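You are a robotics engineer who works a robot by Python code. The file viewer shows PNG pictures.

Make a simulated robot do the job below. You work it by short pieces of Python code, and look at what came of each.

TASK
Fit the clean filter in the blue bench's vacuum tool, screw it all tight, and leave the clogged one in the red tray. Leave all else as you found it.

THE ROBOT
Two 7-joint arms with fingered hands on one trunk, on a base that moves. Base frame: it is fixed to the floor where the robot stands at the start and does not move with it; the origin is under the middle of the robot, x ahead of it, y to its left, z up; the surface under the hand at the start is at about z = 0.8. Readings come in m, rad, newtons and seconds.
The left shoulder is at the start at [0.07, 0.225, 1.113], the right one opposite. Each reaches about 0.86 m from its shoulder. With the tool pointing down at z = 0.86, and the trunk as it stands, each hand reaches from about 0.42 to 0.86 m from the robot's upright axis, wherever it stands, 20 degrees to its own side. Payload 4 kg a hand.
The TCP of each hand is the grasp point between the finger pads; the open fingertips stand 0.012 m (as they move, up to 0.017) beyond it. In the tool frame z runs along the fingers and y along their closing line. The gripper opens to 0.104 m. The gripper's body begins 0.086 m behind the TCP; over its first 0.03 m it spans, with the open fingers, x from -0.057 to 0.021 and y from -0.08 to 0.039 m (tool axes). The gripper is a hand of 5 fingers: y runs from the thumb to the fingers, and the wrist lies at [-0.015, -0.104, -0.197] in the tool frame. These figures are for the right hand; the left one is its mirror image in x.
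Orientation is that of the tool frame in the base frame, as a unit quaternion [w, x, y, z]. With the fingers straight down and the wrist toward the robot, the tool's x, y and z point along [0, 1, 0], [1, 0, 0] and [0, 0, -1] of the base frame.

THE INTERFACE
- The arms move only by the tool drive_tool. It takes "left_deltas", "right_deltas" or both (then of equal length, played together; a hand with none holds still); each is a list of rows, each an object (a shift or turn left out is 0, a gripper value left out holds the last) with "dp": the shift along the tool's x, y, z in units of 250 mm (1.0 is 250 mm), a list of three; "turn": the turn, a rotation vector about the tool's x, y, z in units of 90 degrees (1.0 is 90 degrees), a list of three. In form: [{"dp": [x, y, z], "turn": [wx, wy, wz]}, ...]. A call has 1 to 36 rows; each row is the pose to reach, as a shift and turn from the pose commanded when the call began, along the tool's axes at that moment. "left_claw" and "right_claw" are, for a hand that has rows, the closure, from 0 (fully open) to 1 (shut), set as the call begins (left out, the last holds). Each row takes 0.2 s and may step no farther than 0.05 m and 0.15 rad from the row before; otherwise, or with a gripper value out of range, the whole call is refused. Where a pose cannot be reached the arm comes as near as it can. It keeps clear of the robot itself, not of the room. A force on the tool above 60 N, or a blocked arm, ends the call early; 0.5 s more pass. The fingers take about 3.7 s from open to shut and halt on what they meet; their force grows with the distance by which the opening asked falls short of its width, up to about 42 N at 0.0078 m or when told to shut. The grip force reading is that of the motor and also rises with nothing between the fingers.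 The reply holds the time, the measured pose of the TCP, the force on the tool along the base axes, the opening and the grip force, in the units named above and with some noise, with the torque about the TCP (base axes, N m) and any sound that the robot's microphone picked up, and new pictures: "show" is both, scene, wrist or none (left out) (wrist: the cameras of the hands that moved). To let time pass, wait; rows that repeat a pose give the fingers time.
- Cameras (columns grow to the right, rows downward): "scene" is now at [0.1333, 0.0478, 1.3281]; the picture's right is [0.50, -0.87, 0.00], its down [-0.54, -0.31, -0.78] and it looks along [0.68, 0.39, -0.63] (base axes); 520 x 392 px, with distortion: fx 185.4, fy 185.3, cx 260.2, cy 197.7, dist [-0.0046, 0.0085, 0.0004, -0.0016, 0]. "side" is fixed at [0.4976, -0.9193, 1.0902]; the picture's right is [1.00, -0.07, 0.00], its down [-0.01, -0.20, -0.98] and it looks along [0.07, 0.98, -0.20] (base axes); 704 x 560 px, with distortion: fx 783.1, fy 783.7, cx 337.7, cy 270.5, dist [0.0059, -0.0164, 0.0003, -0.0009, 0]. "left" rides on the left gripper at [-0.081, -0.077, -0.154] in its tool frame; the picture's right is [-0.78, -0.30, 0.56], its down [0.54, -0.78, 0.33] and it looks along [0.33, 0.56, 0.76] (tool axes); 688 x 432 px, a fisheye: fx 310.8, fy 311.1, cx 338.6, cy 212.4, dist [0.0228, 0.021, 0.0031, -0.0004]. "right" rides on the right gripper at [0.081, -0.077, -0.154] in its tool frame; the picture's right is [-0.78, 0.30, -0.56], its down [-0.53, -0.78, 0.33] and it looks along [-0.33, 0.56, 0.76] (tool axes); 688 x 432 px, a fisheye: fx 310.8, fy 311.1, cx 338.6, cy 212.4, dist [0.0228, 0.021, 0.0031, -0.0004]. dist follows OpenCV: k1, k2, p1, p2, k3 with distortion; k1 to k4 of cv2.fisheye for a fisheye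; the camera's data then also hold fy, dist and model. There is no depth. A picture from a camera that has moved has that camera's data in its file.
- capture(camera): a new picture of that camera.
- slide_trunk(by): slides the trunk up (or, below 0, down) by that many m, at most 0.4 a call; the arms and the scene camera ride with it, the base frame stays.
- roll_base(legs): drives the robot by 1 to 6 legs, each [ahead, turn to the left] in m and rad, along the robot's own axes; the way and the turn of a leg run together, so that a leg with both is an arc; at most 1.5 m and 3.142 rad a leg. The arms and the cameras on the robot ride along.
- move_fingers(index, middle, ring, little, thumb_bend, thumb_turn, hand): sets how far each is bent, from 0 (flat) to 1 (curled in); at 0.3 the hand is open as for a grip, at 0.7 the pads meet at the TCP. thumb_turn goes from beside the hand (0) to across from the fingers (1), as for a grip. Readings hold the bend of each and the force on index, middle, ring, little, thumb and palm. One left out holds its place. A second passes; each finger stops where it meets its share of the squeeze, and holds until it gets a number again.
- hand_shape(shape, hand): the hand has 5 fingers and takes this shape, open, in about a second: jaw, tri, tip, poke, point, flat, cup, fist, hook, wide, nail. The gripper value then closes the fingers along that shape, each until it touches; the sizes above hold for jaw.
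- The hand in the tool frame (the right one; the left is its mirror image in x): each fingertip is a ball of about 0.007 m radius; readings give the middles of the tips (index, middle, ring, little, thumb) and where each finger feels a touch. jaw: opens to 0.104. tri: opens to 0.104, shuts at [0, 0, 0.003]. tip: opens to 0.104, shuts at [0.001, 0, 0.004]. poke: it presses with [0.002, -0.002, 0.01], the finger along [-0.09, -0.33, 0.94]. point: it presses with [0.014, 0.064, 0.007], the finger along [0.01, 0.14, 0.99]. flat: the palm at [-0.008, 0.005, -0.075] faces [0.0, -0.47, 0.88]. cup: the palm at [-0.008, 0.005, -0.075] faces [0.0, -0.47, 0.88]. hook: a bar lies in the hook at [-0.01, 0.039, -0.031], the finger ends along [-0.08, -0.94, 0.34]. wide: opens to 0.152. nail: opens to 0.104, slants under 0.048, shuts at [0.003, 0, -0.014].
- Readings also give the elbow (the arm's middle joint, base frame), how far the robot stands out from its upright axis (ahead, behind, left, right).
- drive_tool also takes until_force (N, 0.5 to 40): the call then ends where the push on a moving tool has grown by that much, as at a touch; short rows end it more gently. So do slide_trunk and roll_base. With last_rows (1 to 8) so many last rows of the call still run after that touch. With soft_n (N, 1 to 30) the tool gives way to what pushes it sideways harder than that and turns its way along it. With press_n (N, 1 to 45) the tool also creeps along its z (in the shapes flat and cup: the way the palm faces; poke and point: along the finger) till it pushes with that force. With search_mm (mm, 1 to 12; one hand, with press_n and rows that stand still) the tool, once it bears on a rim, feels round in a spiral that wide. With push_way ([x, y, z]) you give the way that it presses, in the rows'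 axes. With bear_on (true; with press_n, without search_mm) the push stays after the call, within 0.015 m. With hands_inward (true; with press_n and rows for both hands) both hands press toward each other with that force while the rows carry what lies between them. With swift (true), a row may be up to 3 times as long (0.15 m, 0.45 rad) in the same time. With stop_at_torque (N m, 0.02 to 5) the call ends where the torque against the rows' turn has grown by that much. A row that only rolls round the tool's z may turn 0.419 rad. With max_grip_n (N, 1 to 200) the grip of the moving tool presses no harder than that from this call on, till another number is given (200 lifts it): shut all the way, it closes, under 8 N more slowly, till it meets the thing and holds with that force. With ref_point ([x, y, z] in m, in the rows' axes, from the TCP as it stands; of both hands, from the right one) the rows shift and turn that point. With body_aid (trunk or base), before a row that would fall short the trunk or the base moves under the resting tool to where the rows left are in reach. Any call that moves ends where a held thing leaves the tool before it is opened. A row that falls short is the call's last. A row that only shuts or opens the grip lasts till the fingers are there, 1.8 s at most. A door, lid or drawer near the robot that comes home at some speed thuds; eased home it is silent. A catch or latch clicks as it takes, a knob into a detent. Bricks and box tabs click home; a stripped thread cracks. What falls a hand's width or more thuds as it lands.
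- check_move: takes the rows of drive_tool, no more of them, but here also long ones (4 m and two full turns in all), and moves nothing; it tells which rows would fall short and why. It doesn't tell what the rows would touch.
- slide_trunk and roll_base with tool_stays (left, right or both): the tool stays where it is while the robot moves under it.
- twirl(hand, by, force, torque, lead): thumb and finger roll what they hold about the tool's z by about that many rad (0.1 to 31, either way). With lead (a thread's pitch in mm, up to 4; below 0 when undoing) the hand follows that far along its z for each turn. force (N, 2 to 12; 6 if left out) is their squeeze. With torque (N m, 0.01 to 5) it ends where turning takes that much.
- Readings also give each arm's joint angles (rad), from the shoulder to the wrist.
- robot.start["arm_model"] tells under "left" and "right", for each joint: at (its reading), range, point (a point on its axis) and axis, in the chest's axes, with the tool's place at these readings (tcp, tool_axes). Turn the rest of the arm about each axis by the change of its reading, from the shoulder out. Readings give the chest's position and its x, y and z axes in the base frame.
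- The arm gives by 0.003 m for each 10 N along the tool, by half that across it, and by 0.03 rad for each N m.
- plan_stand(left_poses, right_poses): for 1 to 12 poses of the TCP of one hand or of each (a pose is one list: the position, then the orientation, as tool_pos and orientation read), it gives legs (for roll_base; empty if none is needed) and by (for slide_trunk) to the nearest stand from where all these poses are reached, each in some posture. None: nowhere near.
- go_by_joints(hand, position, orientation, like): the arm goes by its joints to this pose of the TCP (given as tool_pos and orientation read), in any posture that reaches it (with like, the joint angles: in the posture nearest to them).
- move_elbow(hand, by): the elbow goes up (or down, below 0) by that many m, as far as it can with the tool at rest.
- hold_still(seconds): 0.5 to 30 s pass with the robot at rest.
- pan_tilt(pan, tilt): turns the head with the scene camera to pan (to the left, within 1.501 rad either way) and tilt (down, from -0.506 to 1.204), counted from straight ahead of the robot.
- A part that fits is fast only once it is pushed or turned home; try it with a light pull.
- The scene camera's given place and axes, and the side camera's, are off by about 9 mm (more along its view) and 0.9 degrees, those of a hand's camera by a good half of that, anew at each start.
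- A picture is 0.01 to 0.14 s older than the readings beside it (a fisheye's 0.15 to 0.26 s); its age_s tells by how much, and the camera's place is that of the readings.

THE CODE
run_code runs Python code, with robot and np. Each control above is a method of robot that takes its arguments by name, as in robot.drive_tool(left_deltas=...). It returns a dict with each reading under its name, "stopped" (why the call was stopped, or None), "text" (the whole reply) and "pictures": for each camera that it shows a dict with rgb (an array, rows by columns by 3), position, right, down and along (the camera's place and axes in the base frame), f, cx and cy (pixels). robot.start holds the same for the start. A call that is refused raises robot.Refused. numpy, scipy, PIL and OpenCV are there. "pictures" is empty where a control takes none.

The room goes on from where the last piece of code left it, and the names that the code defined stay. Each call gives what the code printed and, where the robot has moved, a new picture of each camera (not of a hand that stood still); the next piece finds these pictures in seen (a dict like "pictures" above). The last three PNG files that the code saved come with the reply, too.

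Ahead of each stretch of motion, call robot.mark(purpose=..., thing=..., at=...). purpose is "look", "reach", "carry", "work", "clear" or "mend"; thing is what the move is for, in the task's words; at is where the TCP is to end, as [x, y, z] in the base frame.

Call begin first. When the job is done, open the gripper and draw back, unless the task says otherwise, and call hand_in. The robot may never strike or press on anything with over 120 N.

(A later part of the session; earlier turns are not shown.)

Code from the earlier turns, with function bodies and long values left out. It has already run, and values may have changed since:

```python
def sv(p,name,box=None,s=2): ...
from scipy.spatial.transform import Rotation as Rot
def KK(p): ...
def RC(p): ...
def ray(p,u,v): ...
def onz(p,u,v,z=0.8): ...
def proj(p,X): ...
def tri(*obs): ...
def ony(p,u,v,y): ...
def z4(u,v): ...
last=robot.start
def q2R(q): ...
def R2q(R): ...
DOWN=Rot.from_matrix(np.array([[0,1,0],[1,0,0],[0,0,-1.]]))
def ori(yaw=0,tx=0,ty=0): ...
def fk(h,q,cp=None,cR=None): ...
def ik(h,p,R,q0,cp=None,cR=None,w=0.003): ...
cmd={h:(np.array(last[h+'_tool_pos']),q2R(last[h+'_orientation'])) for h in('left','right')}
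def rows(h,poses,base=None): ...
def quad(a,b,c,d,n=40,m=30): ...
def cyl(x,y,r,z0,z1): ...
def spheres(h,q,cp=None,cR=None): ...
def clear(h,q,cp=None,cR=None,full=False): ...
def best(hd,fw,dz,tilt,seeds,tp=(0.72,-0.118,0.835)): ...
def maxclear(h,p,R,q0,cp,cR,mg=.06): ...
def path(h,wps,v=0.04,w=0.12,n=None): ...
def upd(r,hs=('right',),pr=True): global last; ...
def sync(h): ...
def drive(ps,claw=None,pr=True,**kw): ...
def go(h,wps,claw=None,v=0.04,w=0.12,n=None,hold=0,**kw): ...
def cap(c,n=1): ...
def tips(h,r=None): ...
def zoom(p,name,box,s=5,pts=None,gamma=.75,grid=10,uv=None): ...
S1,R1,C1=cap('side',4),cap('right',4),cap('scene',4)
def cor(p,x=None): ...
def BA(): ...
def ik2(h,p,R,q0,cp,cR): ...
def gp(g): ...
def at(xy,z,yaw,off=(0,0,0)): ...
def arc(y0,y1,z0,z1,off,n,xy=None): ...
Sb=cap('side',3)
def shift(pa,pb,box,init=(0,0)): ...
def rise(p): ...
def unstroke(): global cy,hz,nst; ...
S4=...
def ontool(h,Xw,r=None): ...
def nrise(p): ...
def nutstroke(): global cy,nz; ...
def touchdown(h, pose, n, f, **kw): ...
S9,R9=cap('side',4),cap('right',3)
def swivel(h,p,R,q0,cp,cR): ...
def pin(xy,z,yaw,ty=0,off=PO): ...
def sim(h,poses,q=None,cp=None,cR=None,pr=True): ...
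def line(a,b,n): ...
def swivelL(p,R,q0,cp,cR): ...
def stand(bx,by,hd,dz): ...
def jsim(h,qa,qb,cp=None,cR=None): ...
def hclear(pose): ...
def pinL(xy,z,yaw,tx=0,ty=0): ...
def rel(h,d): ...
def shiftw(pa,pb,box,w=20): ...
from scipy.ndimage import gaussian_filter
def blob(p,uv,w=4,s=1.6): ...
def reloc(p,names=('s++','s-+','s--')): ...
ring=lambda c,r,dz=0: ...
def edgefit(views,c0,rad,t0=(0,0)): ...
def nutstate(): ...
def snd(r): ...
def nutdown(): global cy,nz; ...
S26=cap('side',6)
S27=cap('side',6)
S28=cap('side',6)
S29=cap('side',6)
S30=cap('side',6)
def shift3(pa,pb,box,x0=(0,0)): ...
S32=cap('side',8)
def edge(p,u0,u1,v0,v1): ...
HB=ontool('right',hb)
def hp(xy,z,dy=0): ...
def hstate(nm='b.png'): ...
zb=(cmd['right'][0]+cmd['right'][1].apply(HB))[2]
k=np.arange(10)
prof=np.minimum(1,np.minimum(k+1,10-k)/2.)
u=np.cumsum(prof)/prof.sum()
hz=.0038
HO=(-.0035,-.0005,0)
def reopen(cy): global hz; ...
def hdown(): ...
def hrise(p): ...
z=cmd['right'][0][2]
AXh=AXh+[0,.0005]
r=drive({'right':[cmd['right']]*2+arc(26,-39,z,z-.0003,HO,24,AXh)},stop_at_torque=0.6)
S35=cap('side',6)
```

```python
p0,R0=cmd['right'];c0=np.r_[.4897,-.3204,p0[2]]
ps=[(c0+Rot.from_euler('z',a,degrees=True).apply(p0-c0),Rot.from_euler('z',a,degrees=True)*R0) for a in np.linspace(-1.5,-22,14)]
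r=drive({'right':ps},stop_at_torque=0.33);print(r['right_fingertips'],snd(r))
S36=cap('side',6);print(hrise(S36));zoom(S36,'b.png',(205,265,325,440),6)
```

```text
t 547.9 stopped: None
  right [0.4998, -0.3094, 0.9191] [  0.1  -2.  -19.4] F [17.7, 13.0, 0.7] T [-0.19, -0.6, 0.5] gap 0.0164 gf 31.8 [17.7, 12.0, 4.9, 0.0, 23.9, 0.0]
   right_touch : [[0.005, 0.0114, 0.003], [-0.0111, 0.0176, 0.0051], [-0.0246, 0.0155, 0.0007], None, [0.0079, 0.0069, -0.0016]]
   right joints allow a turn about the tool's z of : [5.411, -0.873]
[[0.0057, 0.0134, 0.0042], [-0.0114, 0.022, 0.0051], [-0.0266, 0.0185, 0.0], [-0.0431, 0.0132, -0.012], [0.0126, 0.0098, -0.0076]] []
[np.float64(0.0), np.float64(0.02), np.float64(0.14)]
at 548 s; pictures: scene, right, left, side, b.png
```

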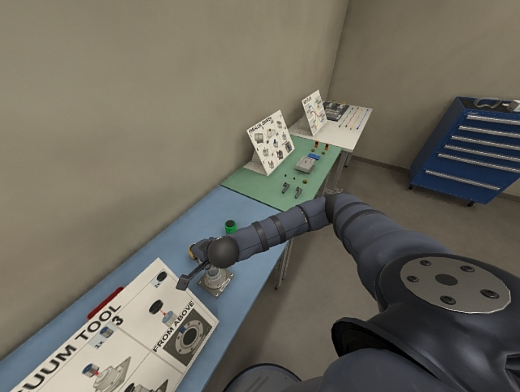

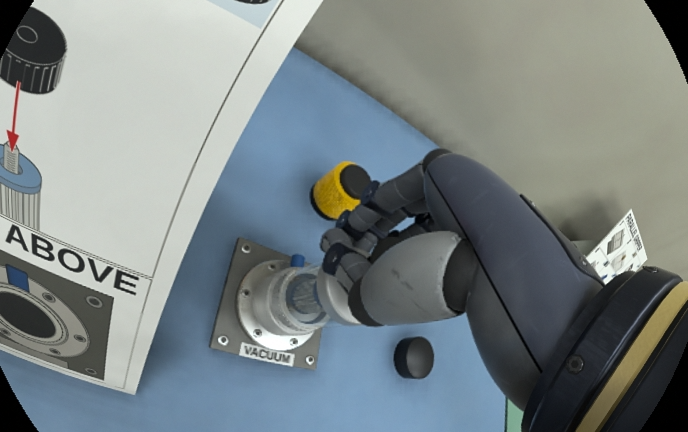

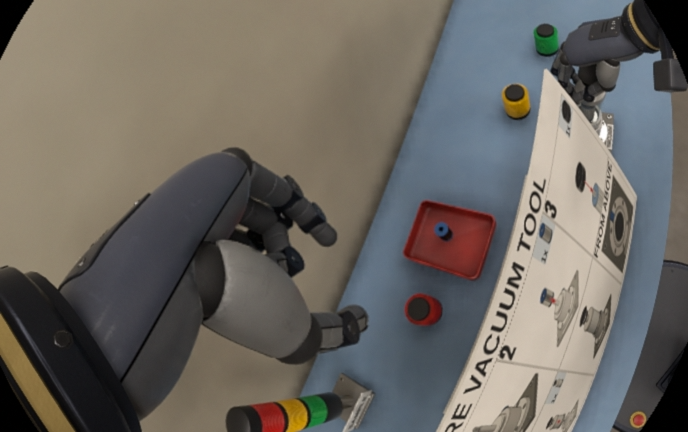

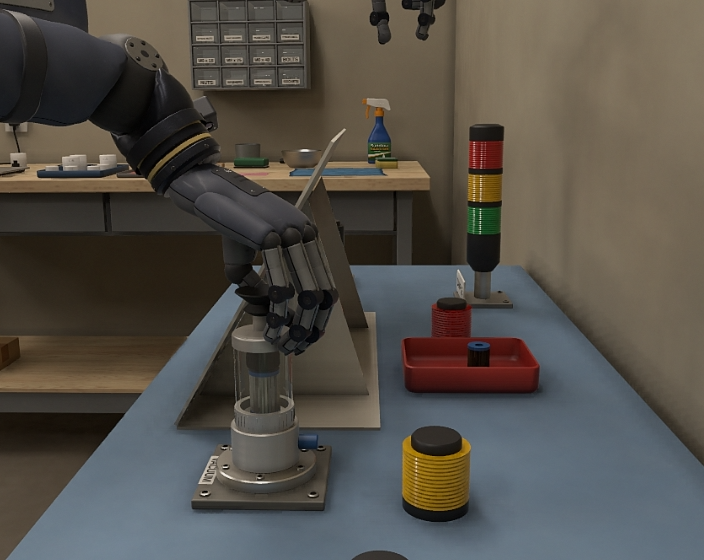

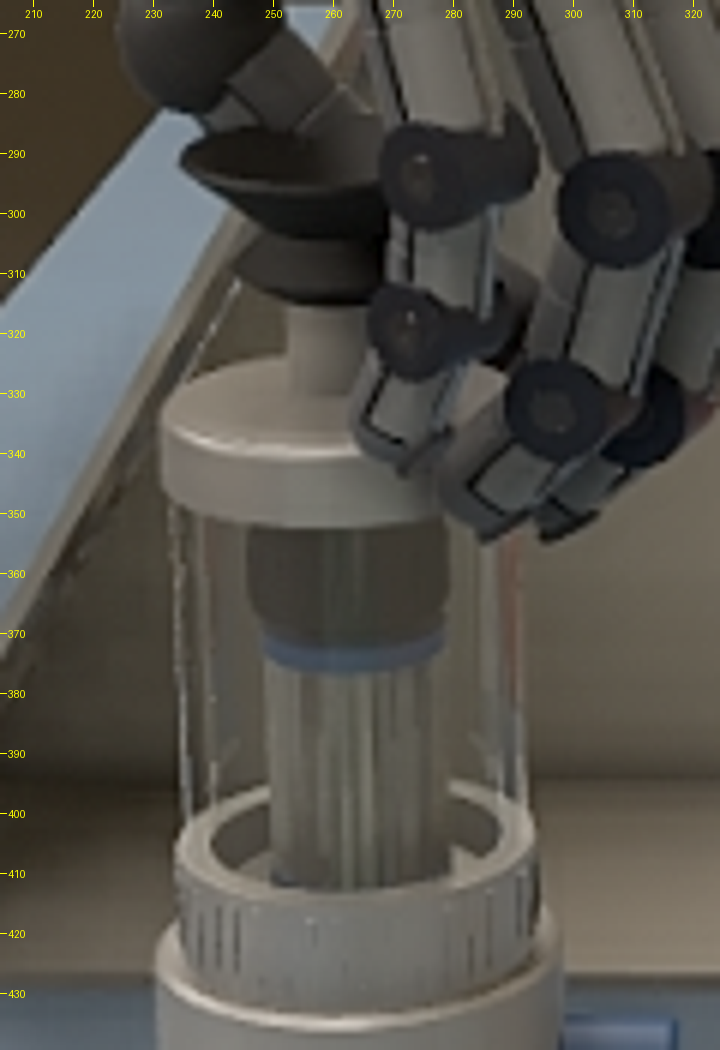

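```python
AXh=np.array([.4897,-.3204]);tgt=at(AXh,.919,-19.5,(-.031,-.014,0))
robot.mark(purpose='mend',thing="vacuum tool's housing",at=list(tgt[0]))
r=go('right',[tgt],claw=gp(.074),n=5,hold=8);print(r['right_fingertips'],r['robot x, y, heading'],ontool('right',np.r_[AXh,.915]))
S37=cap('side',6);print(hrise(S37));zoom(S37,'b.png',(205,265,335,440),6);zoom(cap('right',2),'a.png',(220,180,440,380),4)
def knurl(p): 
    g=p['rgb'].mean(2)[414:428,236:292];return (g-gaussian_filter(g,(0,2))).ravel()
print('knurl corr',[round(np.corrcoef(knurl(S35),knurl(p))[0,1],2) for p in(S36,S37,S1,Sb)],'sign',shiftw(S9,S37,(372,416,390,433),6))
```

```text
t 550.6 stopped: None
  right [0.5138, -0.2954, 0.9186] [ -0.2  -0.  -20.6] F [0.1, -0.3, -0.4] T [-0.01, -0.03, -0.05] gap 0.0736 gf 0.1 [0.0, 0.1, 0.0, 0.0, 0.1, 0.0]
   left_mean force : [0.2, 0.11, 0.13]
   right_mean force : [-0.23, -0.15, -0.06]
   right joints allow a turn about the tool's z of : [5.76, -0.873]
[[0.0063, 0.0439, 0.004], [-0.0111, 0.0441, 0.0033], [-0.028, 0.0453, 0.0009], [-0.0439, 0.0463, -0.014], [0.0003, -0.0451, 0.0024]] [0.1291, 0.0107, -0.525] [-0.0319 -0.0138  0.0037]
[np.float64(0.05), np.float64(0.04), np.float64(0.17)]
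knurl corr [np.float64(0.97), np.float64(0.91), np.float64(0.02), np.float64(-0.09)] sign [ 0.088  -0.2764]
at 551 s; pictures: scene, right, left, side, b.png, a.png
```

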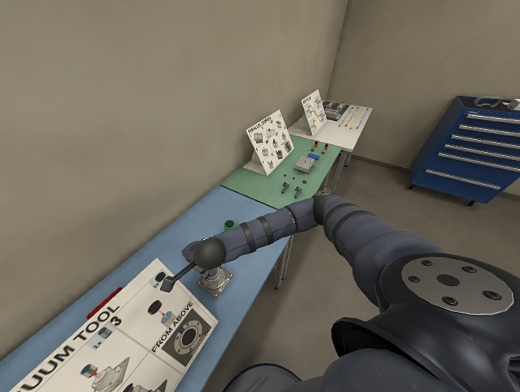

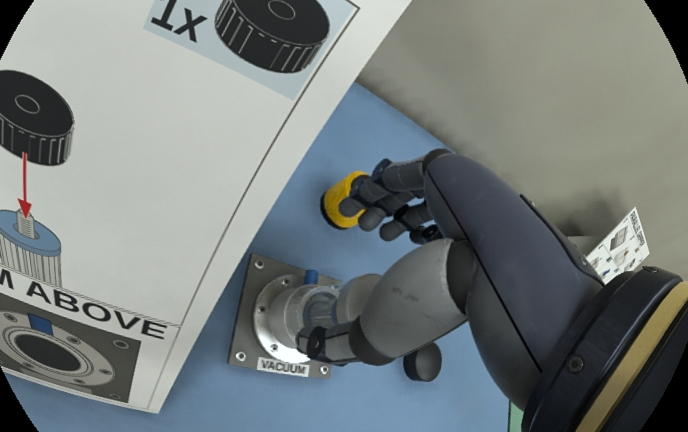

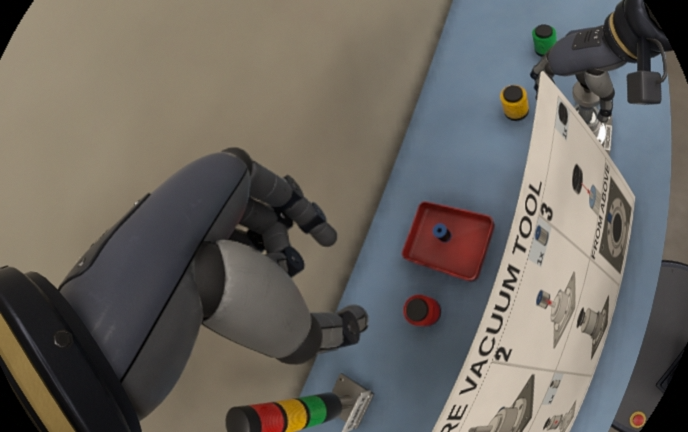

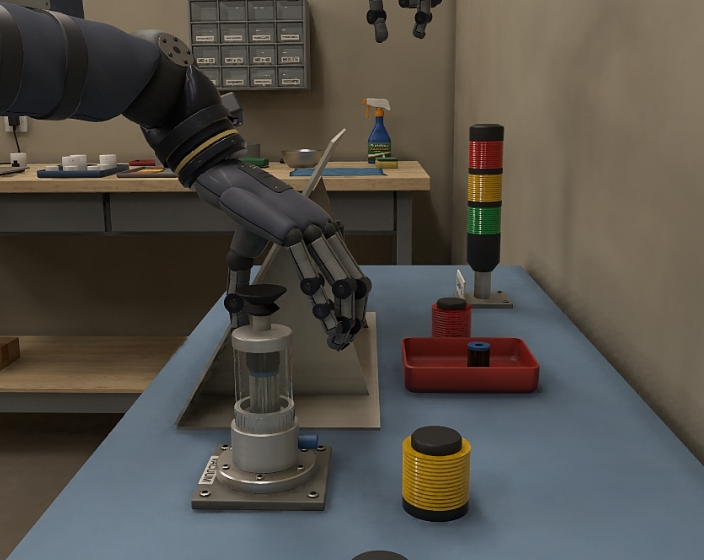

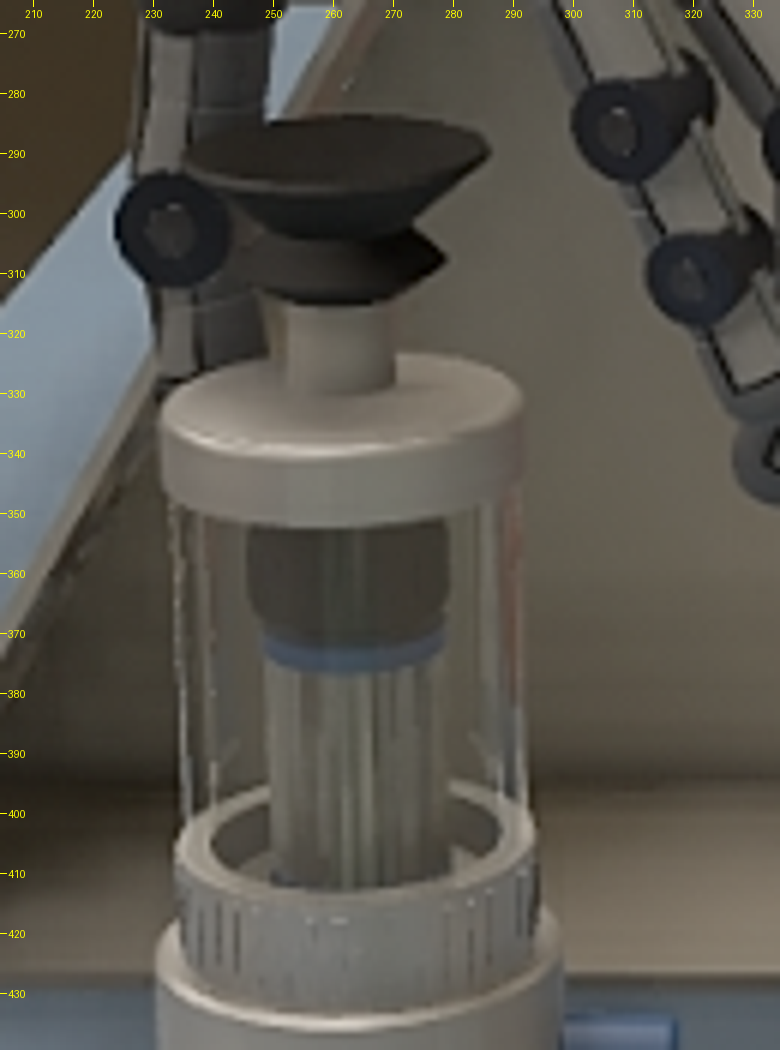

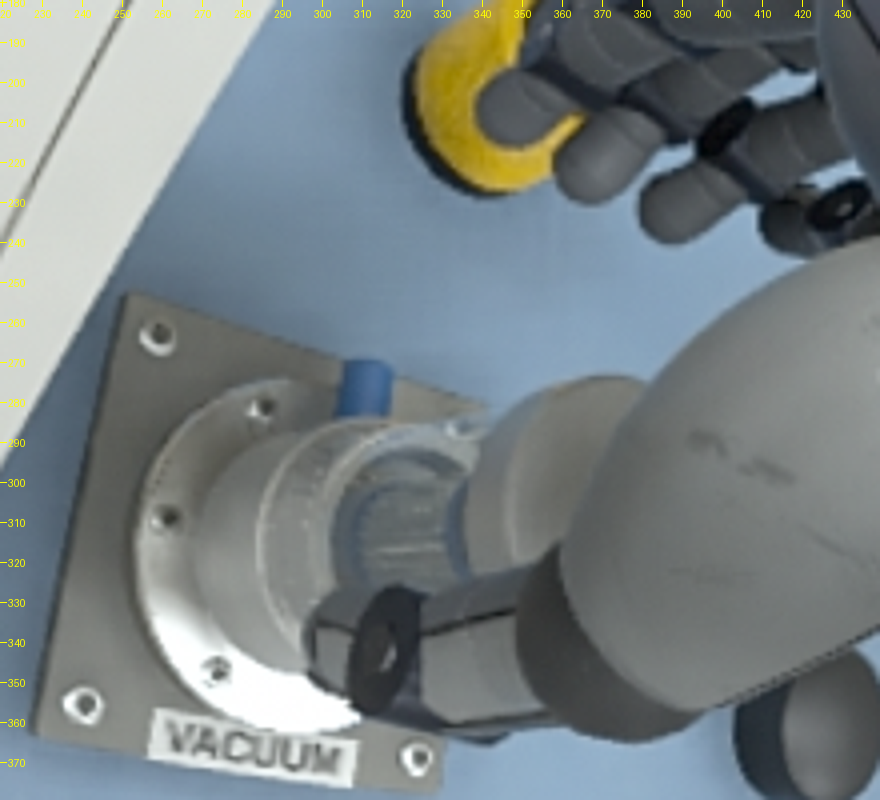

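```python
sync('right');HO2=(-.002,-.0003,0)
robot.mark(purpose='mend',thing="vacuum tool's housing",at=list(at(AXh,.9185,5,HO2)[0]))
r=go('right',[at(AXh,.9185,-12,(-.019,-.003,0)),at(AXh,.9185,5,HO2)],claw=gp(.062),v=.01,n=9);e=ontool('right',np.r_[AXh,.915]);print(e)
p,R=cmd['right'];g=(p+R.apply([e[0]-HO2[0],e[1]-HO2[1],0]),R)
r=drive({'right':[g]*9},claw=1,max_grip_n=42);print(r['right_fingertips'],ontool('right',np.r_[AXh,.915]))
```

```text
t 552.7 stopped: None
  right [0.4902, -0.3182, 0.9205] [ 0.5 -0.   4.9] F [1.1, 0.1, 0.2] T [0.0, 0.04, 0.0] gap 0.0611 gf 0.1 [0.1, 0.0, 0.0, 0.0, 0.0, 0.0]
   right joints allow a turn about the tool's z of : [6.283, -0.349]
[-0.0022 -0.0007  0.0055]
t 555.7 stopped: None
  right [0.4875, -0.318, 0.9204] [ 0.5 -0.   5.2] F [-3.2, 0.6, 0.9] T [0.03, -0.03, 0.15] gap 0.0305 gf 41.7 [22.7, 13.8, 0.0, 0.0, 39.0, 0.1]
   left_mean force : [-0.02, -0.08, 0.24]
   right_mean force : [-3.07, 0.52, 0.83]
   right_touch : [[0.0039, 0.0239, 0.0037], [-0.0115, 0.0233, 0.0038], None, None, [-0.0002, -0.021, 0.0035]]
   right joints allow a turn about the tool's z of : [6.283, -0.349]
[[0.0053, 0.0291, 0.004], [-0.0124, 0.028, 0.0042], [-0.027, 0.0202, 0.0013], [-0.0427, 0.022, -0.0118], [-0.0004, -0.0251, 0.0037]] [-0.0026  0.002   0.0054]
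at 556 s; pictures: scene, right, side
```

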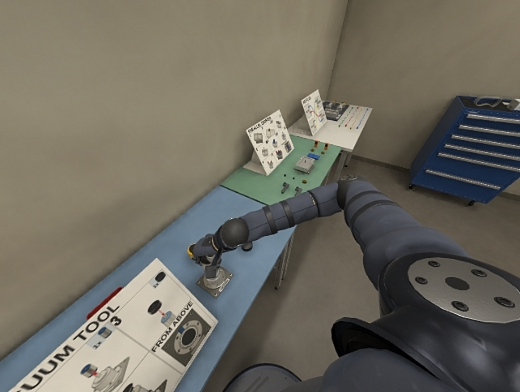

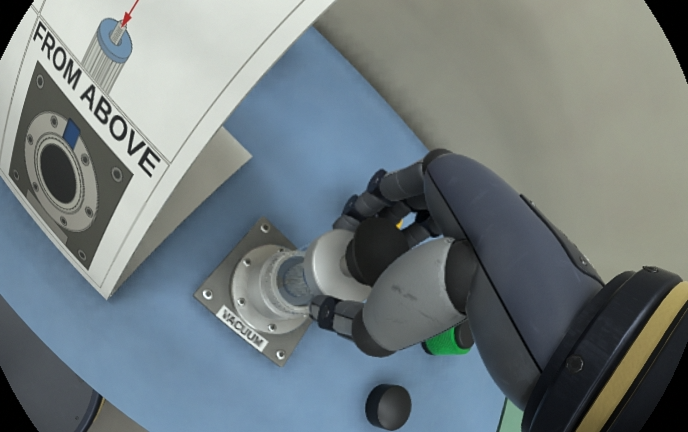

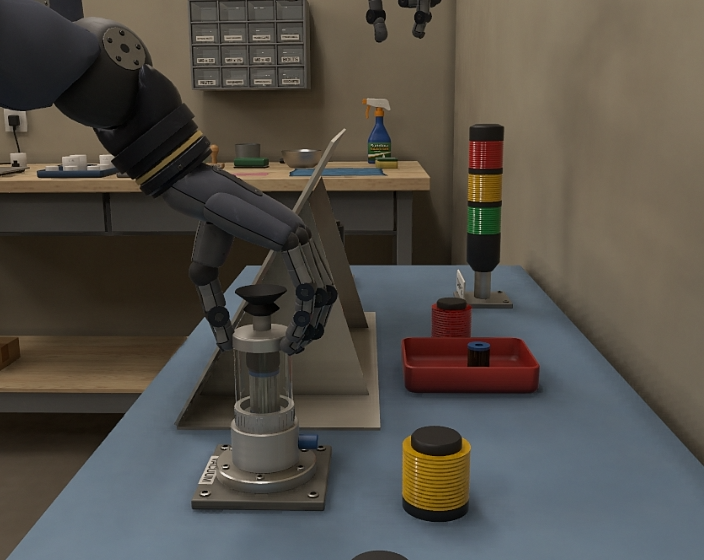

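```python
robot.mark(purpose='work',thing="vacuum tool's housing",at=list(cmd['right'][0]))
def turnby(a,n,tq):
    p0,R0=cmd['right'];c0=np.r_[AXh,p0[2]]
    ps=[(c0+Rot.from_euler('z',b,degrees=True).apply(p0-c0),Rot.from_euler('z',b,degrees=True)*R0) for b in np.linspace(0,a,n+1)[1:]]
    r=drive({'right':ps},stop_at_torque=tq);p=cap('side',6);print(r['right_fingertips'],snd(r),ontool('right',np.r_[AXh,.915]),hrise(p),'knurl',round(np.corrcoef(knurl(S35),knurl(p))[0,1],2));return r
r=turnby(-10,8,0.62)
```

```text
t 557.6 stopped: None
  right [0.4883, -0.3161, 0.9201] [ 0.5 -0.1 -3.8] F [-3.8, 4.4, 2.6] T [0.06, -0.01, 0.43] gap 0.0296 gf 41.7 [23.2, 14.8, 0.1, 0.0, 40.9, 0.0]
   right_touch : [[0.0037, 0.0232, 0.0035], [-0.0107, 0.0237, 0.0044], None, None, [-0.0048, -0.0214, 0.003]]
   right joints allow a turn about the tool's z of : [6.109, -0.524]
[[0.0063, 0.0262, 0.0047], [-0.0114, 0.0287, 0.004], [-0.027, 0.0202, 0.0013], [-0.0427, 0.022, -0.0118], [-0.005, -0.026, 0.0011]] [] [-0.0042  0.0017  0.0051] [np.float64(0.03), np.float64(-0.13), np.float64(0.11)] knurl 0.97
at 558 s; pictures: scene, right, side
```

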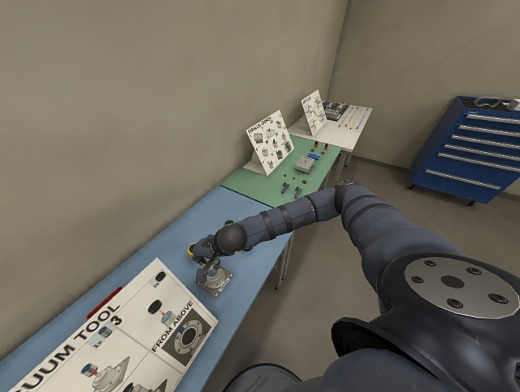

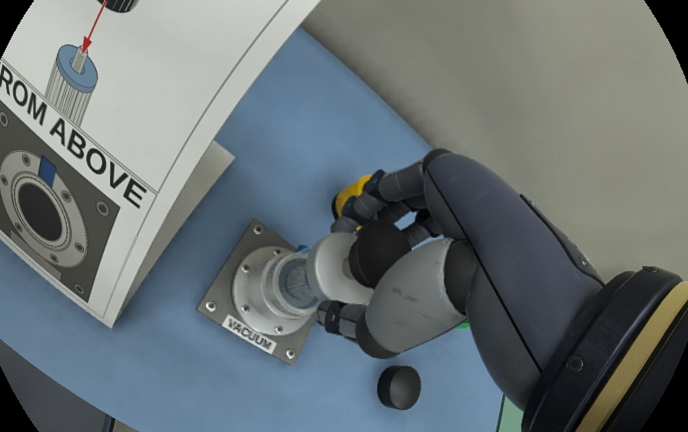

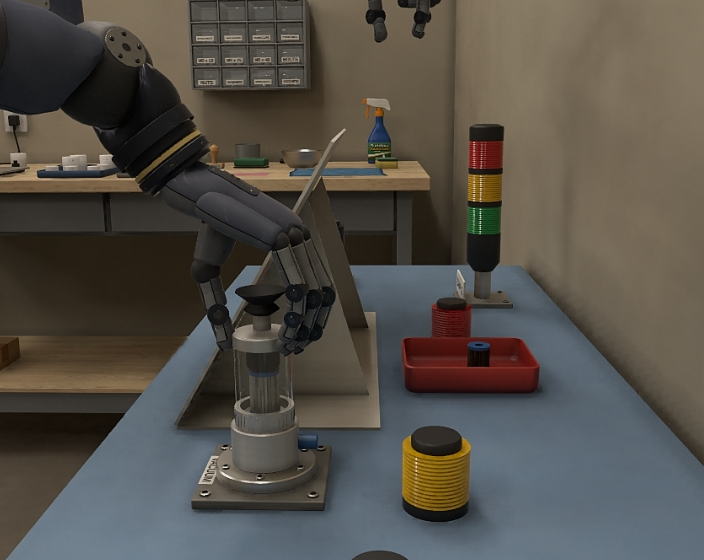

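```python
r=turnby(-8,7,0.35)
```

```text
t 559.4 stopped: stopped in row 6 (right hand): the torque grew by the amount asked; the commanded pose is now the measured one
  right [0.4886, -0.3165, 0.9202] [ 0.7 -0.1 -7. ] F [-1.9, 0.9, -0.2] T [0.03, 0.02, 0.73] gap 0.0295 gf 41.7 [24.0, 15.1, 0.1, 0.0, 41.4, 0.1]
   right_touch : [[0.0062, 0.0216, 0.0036], [-0.01, 0.0249, 0.0045], None, None, [-0.0037, -0.022, 0.003]]
   right joints allow a turn about the tool's z of : [5.585, -0.698]
   stopped in row 6 (right hand) : the torque grew by the amount asked; the commanded pose is now the measured one
[[0.0074, 0.0262, 0.0041], [-0.0101, 0.0288, 0.004], [-0.027, 0.0202, 0.0013], [-0.0427, 0.022, -0.0118], [-0.005, -0.026, 0.0011]] [] [-0.0038  0.0016  0.0052] [np.float64(0.05), np.float64(-0.1), np.float64(0.11)] knurl 0.97
at 559 s; pictures: scene, right, side
```

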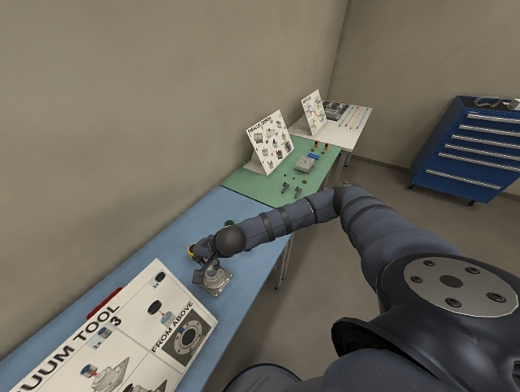

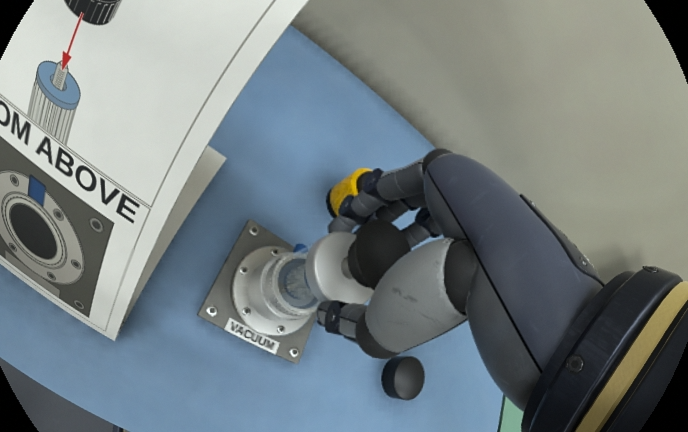

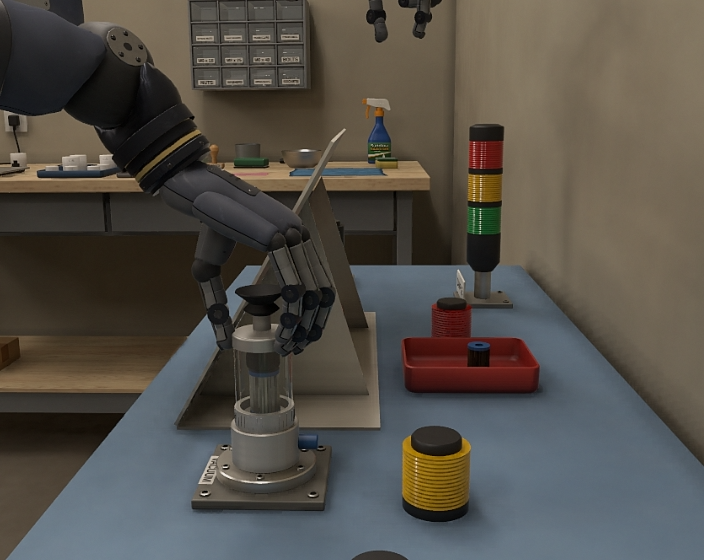

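```python
robot.mark(purpose='clear',thing="vacuum tool's housing",at=[0.43,-0.38,1.07])
r=drive({'right':[cmd['right']]},claw=gp(.066))
if r['right_grasp_force']<2:
    r=go('right',[at(AXh,.985,-7,HO2),([.43,-.38,1.07],ori(-10))],claw=0,v=.025)
SF=cap('side',8);RF=cap('right',3);LF=cap('left',3)
print('housing rise',hrise(SF),'knurl',np.corrcoef(knurl(S35),knurl(SF))[0,1])
def nk(p):
    g=p['rgb'].mean(2)[359:368,250:270];return (g-gaussian_filter(g,(0,2))).mean(0)
print(np.corrcoef([nk(p) for p in(S4,S26,S27,S28,S29,S30,S32)]).round(2))
for n,b in dict(plate=(190,484,330,512),yellow=(400,422,472,520),tray=(400,364,542,395),red=(430,296,472,334),stack=(464,120,508,300),sign=(366,416,384,433)).items():print(n,shiftw(S1,SF,b,8))
zoom(SF,'a.png',(170,250,560,530),3);zoom(LF,'b.png',(380,0,688,432),2)
```

```text
t 560.8 stopped: None
  right [0.4907, -0.3175, 0.92] [ 0.6 -0.  -8.4] F [-0.1, -0.7, -0.2] T [0.04, 0.01, -0.03] gap 0.0661 gf 0.0 [0.1, 0.1, 0.0, 0.0, 0.1, 0.0]
   left_mean force : [-0.1, -0.04, 0.0]
   right_mean force : [-0.68, 0.11, 0.23]
   right joints allow a turn about the tool's z of : [5.585, -0.698]
t 563.6 stopped: None
  right [0.4295, -0.3778, 1.0723] [ -0.3   0.2 -11.4] F [-0.7, -0.1, -0.1] T [0.01, 0.01, -0.01] gap 0.0969 gf 0.1 [0.0, 0.0, 0.0, 0.0, 0.1, 0.0]
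   right joints allow a turn about the tool's z of : [5.411, -0.524]
housing rise [np.float64(-0.06), np.float64(0.03), np.float64(0.09)] knurl 0.9457759577334636
[[ 1.   -0.26  0.69 -0.03  0.    0.07  0.11]
 [-0.26  1.   -0.38 -0.54 -0.53  0.32  0.07]
 [ 0.69 -0.38  1.    0.36  0.33 -0.06  0.03]
 [-0.03 -0.54  0.36  1.    0.9  -0.09 -0.18]
 [ 0.   -0.53  0.33  0.9   1.   -0.08 -0.08]
 [ 0.07  0.32 -0.06 -0.09 -0.08  1.    0.7 ]
 [ 0.11  0.07  0.03 -0.18 -0.08  0.7   1.  ]]
plate [ 0.0254 -0.    ]
yellow [ 0.0407 -0.0025]
tray [0.2337 0.6354]
red [-0.2563  0.2238]
stack [-0.0125 -0.    ]
sign [5.6187 0.0386]
at 564 s; pictures: scene, right, side, a.png, b.png
```

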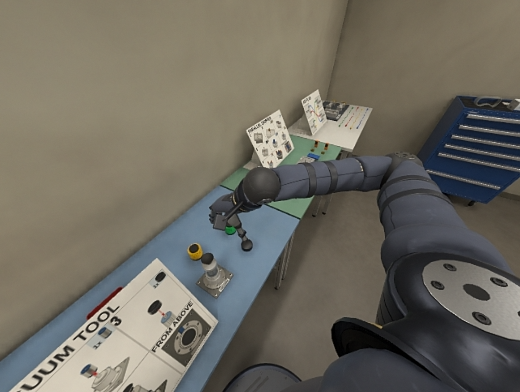

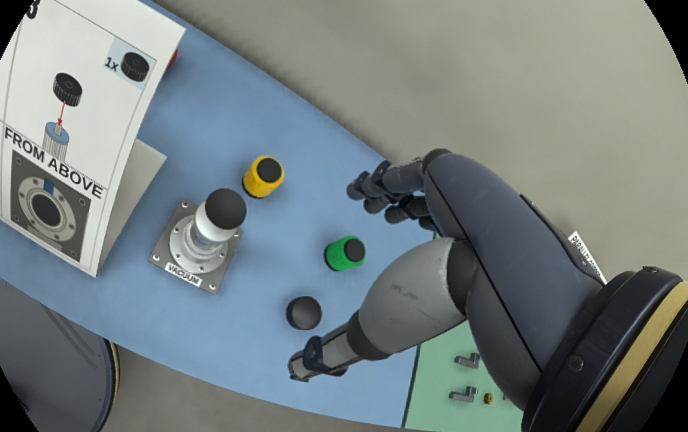

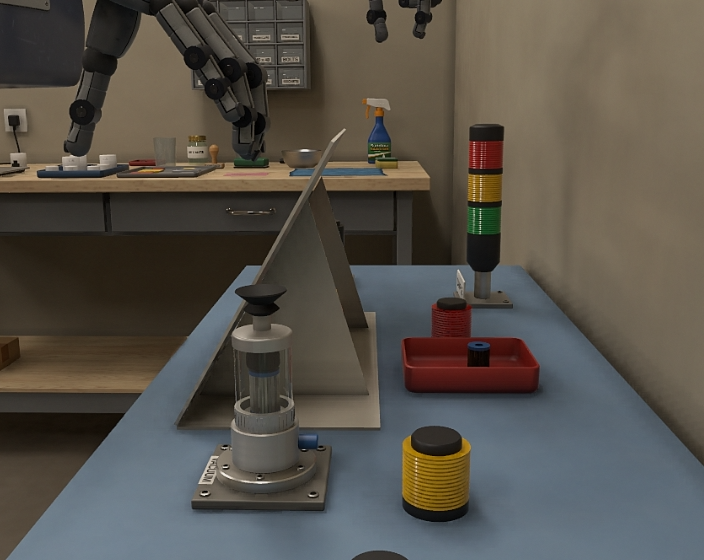

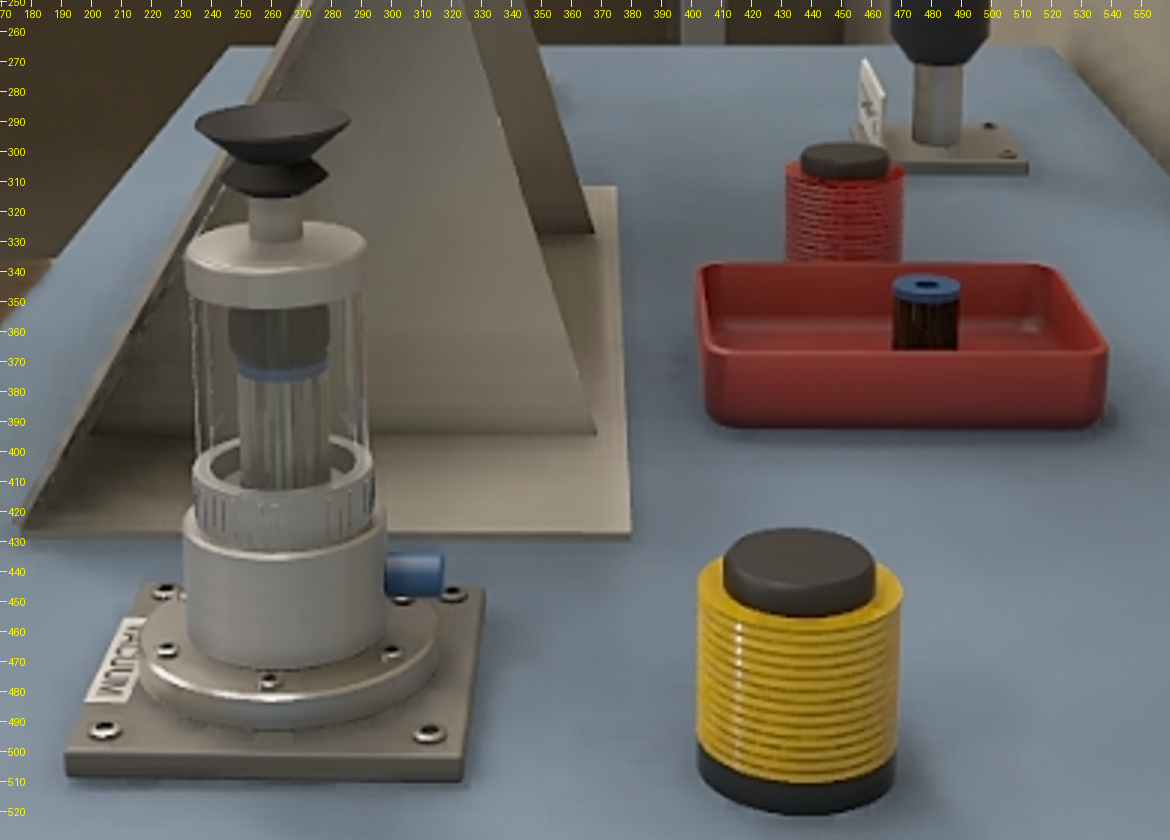

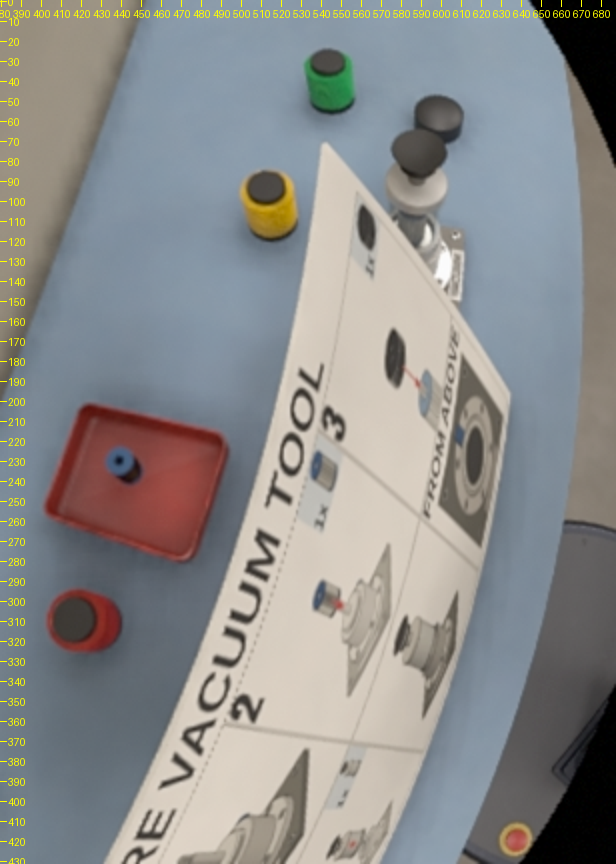

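Request:
hand_in()

```text
Handed in.
```

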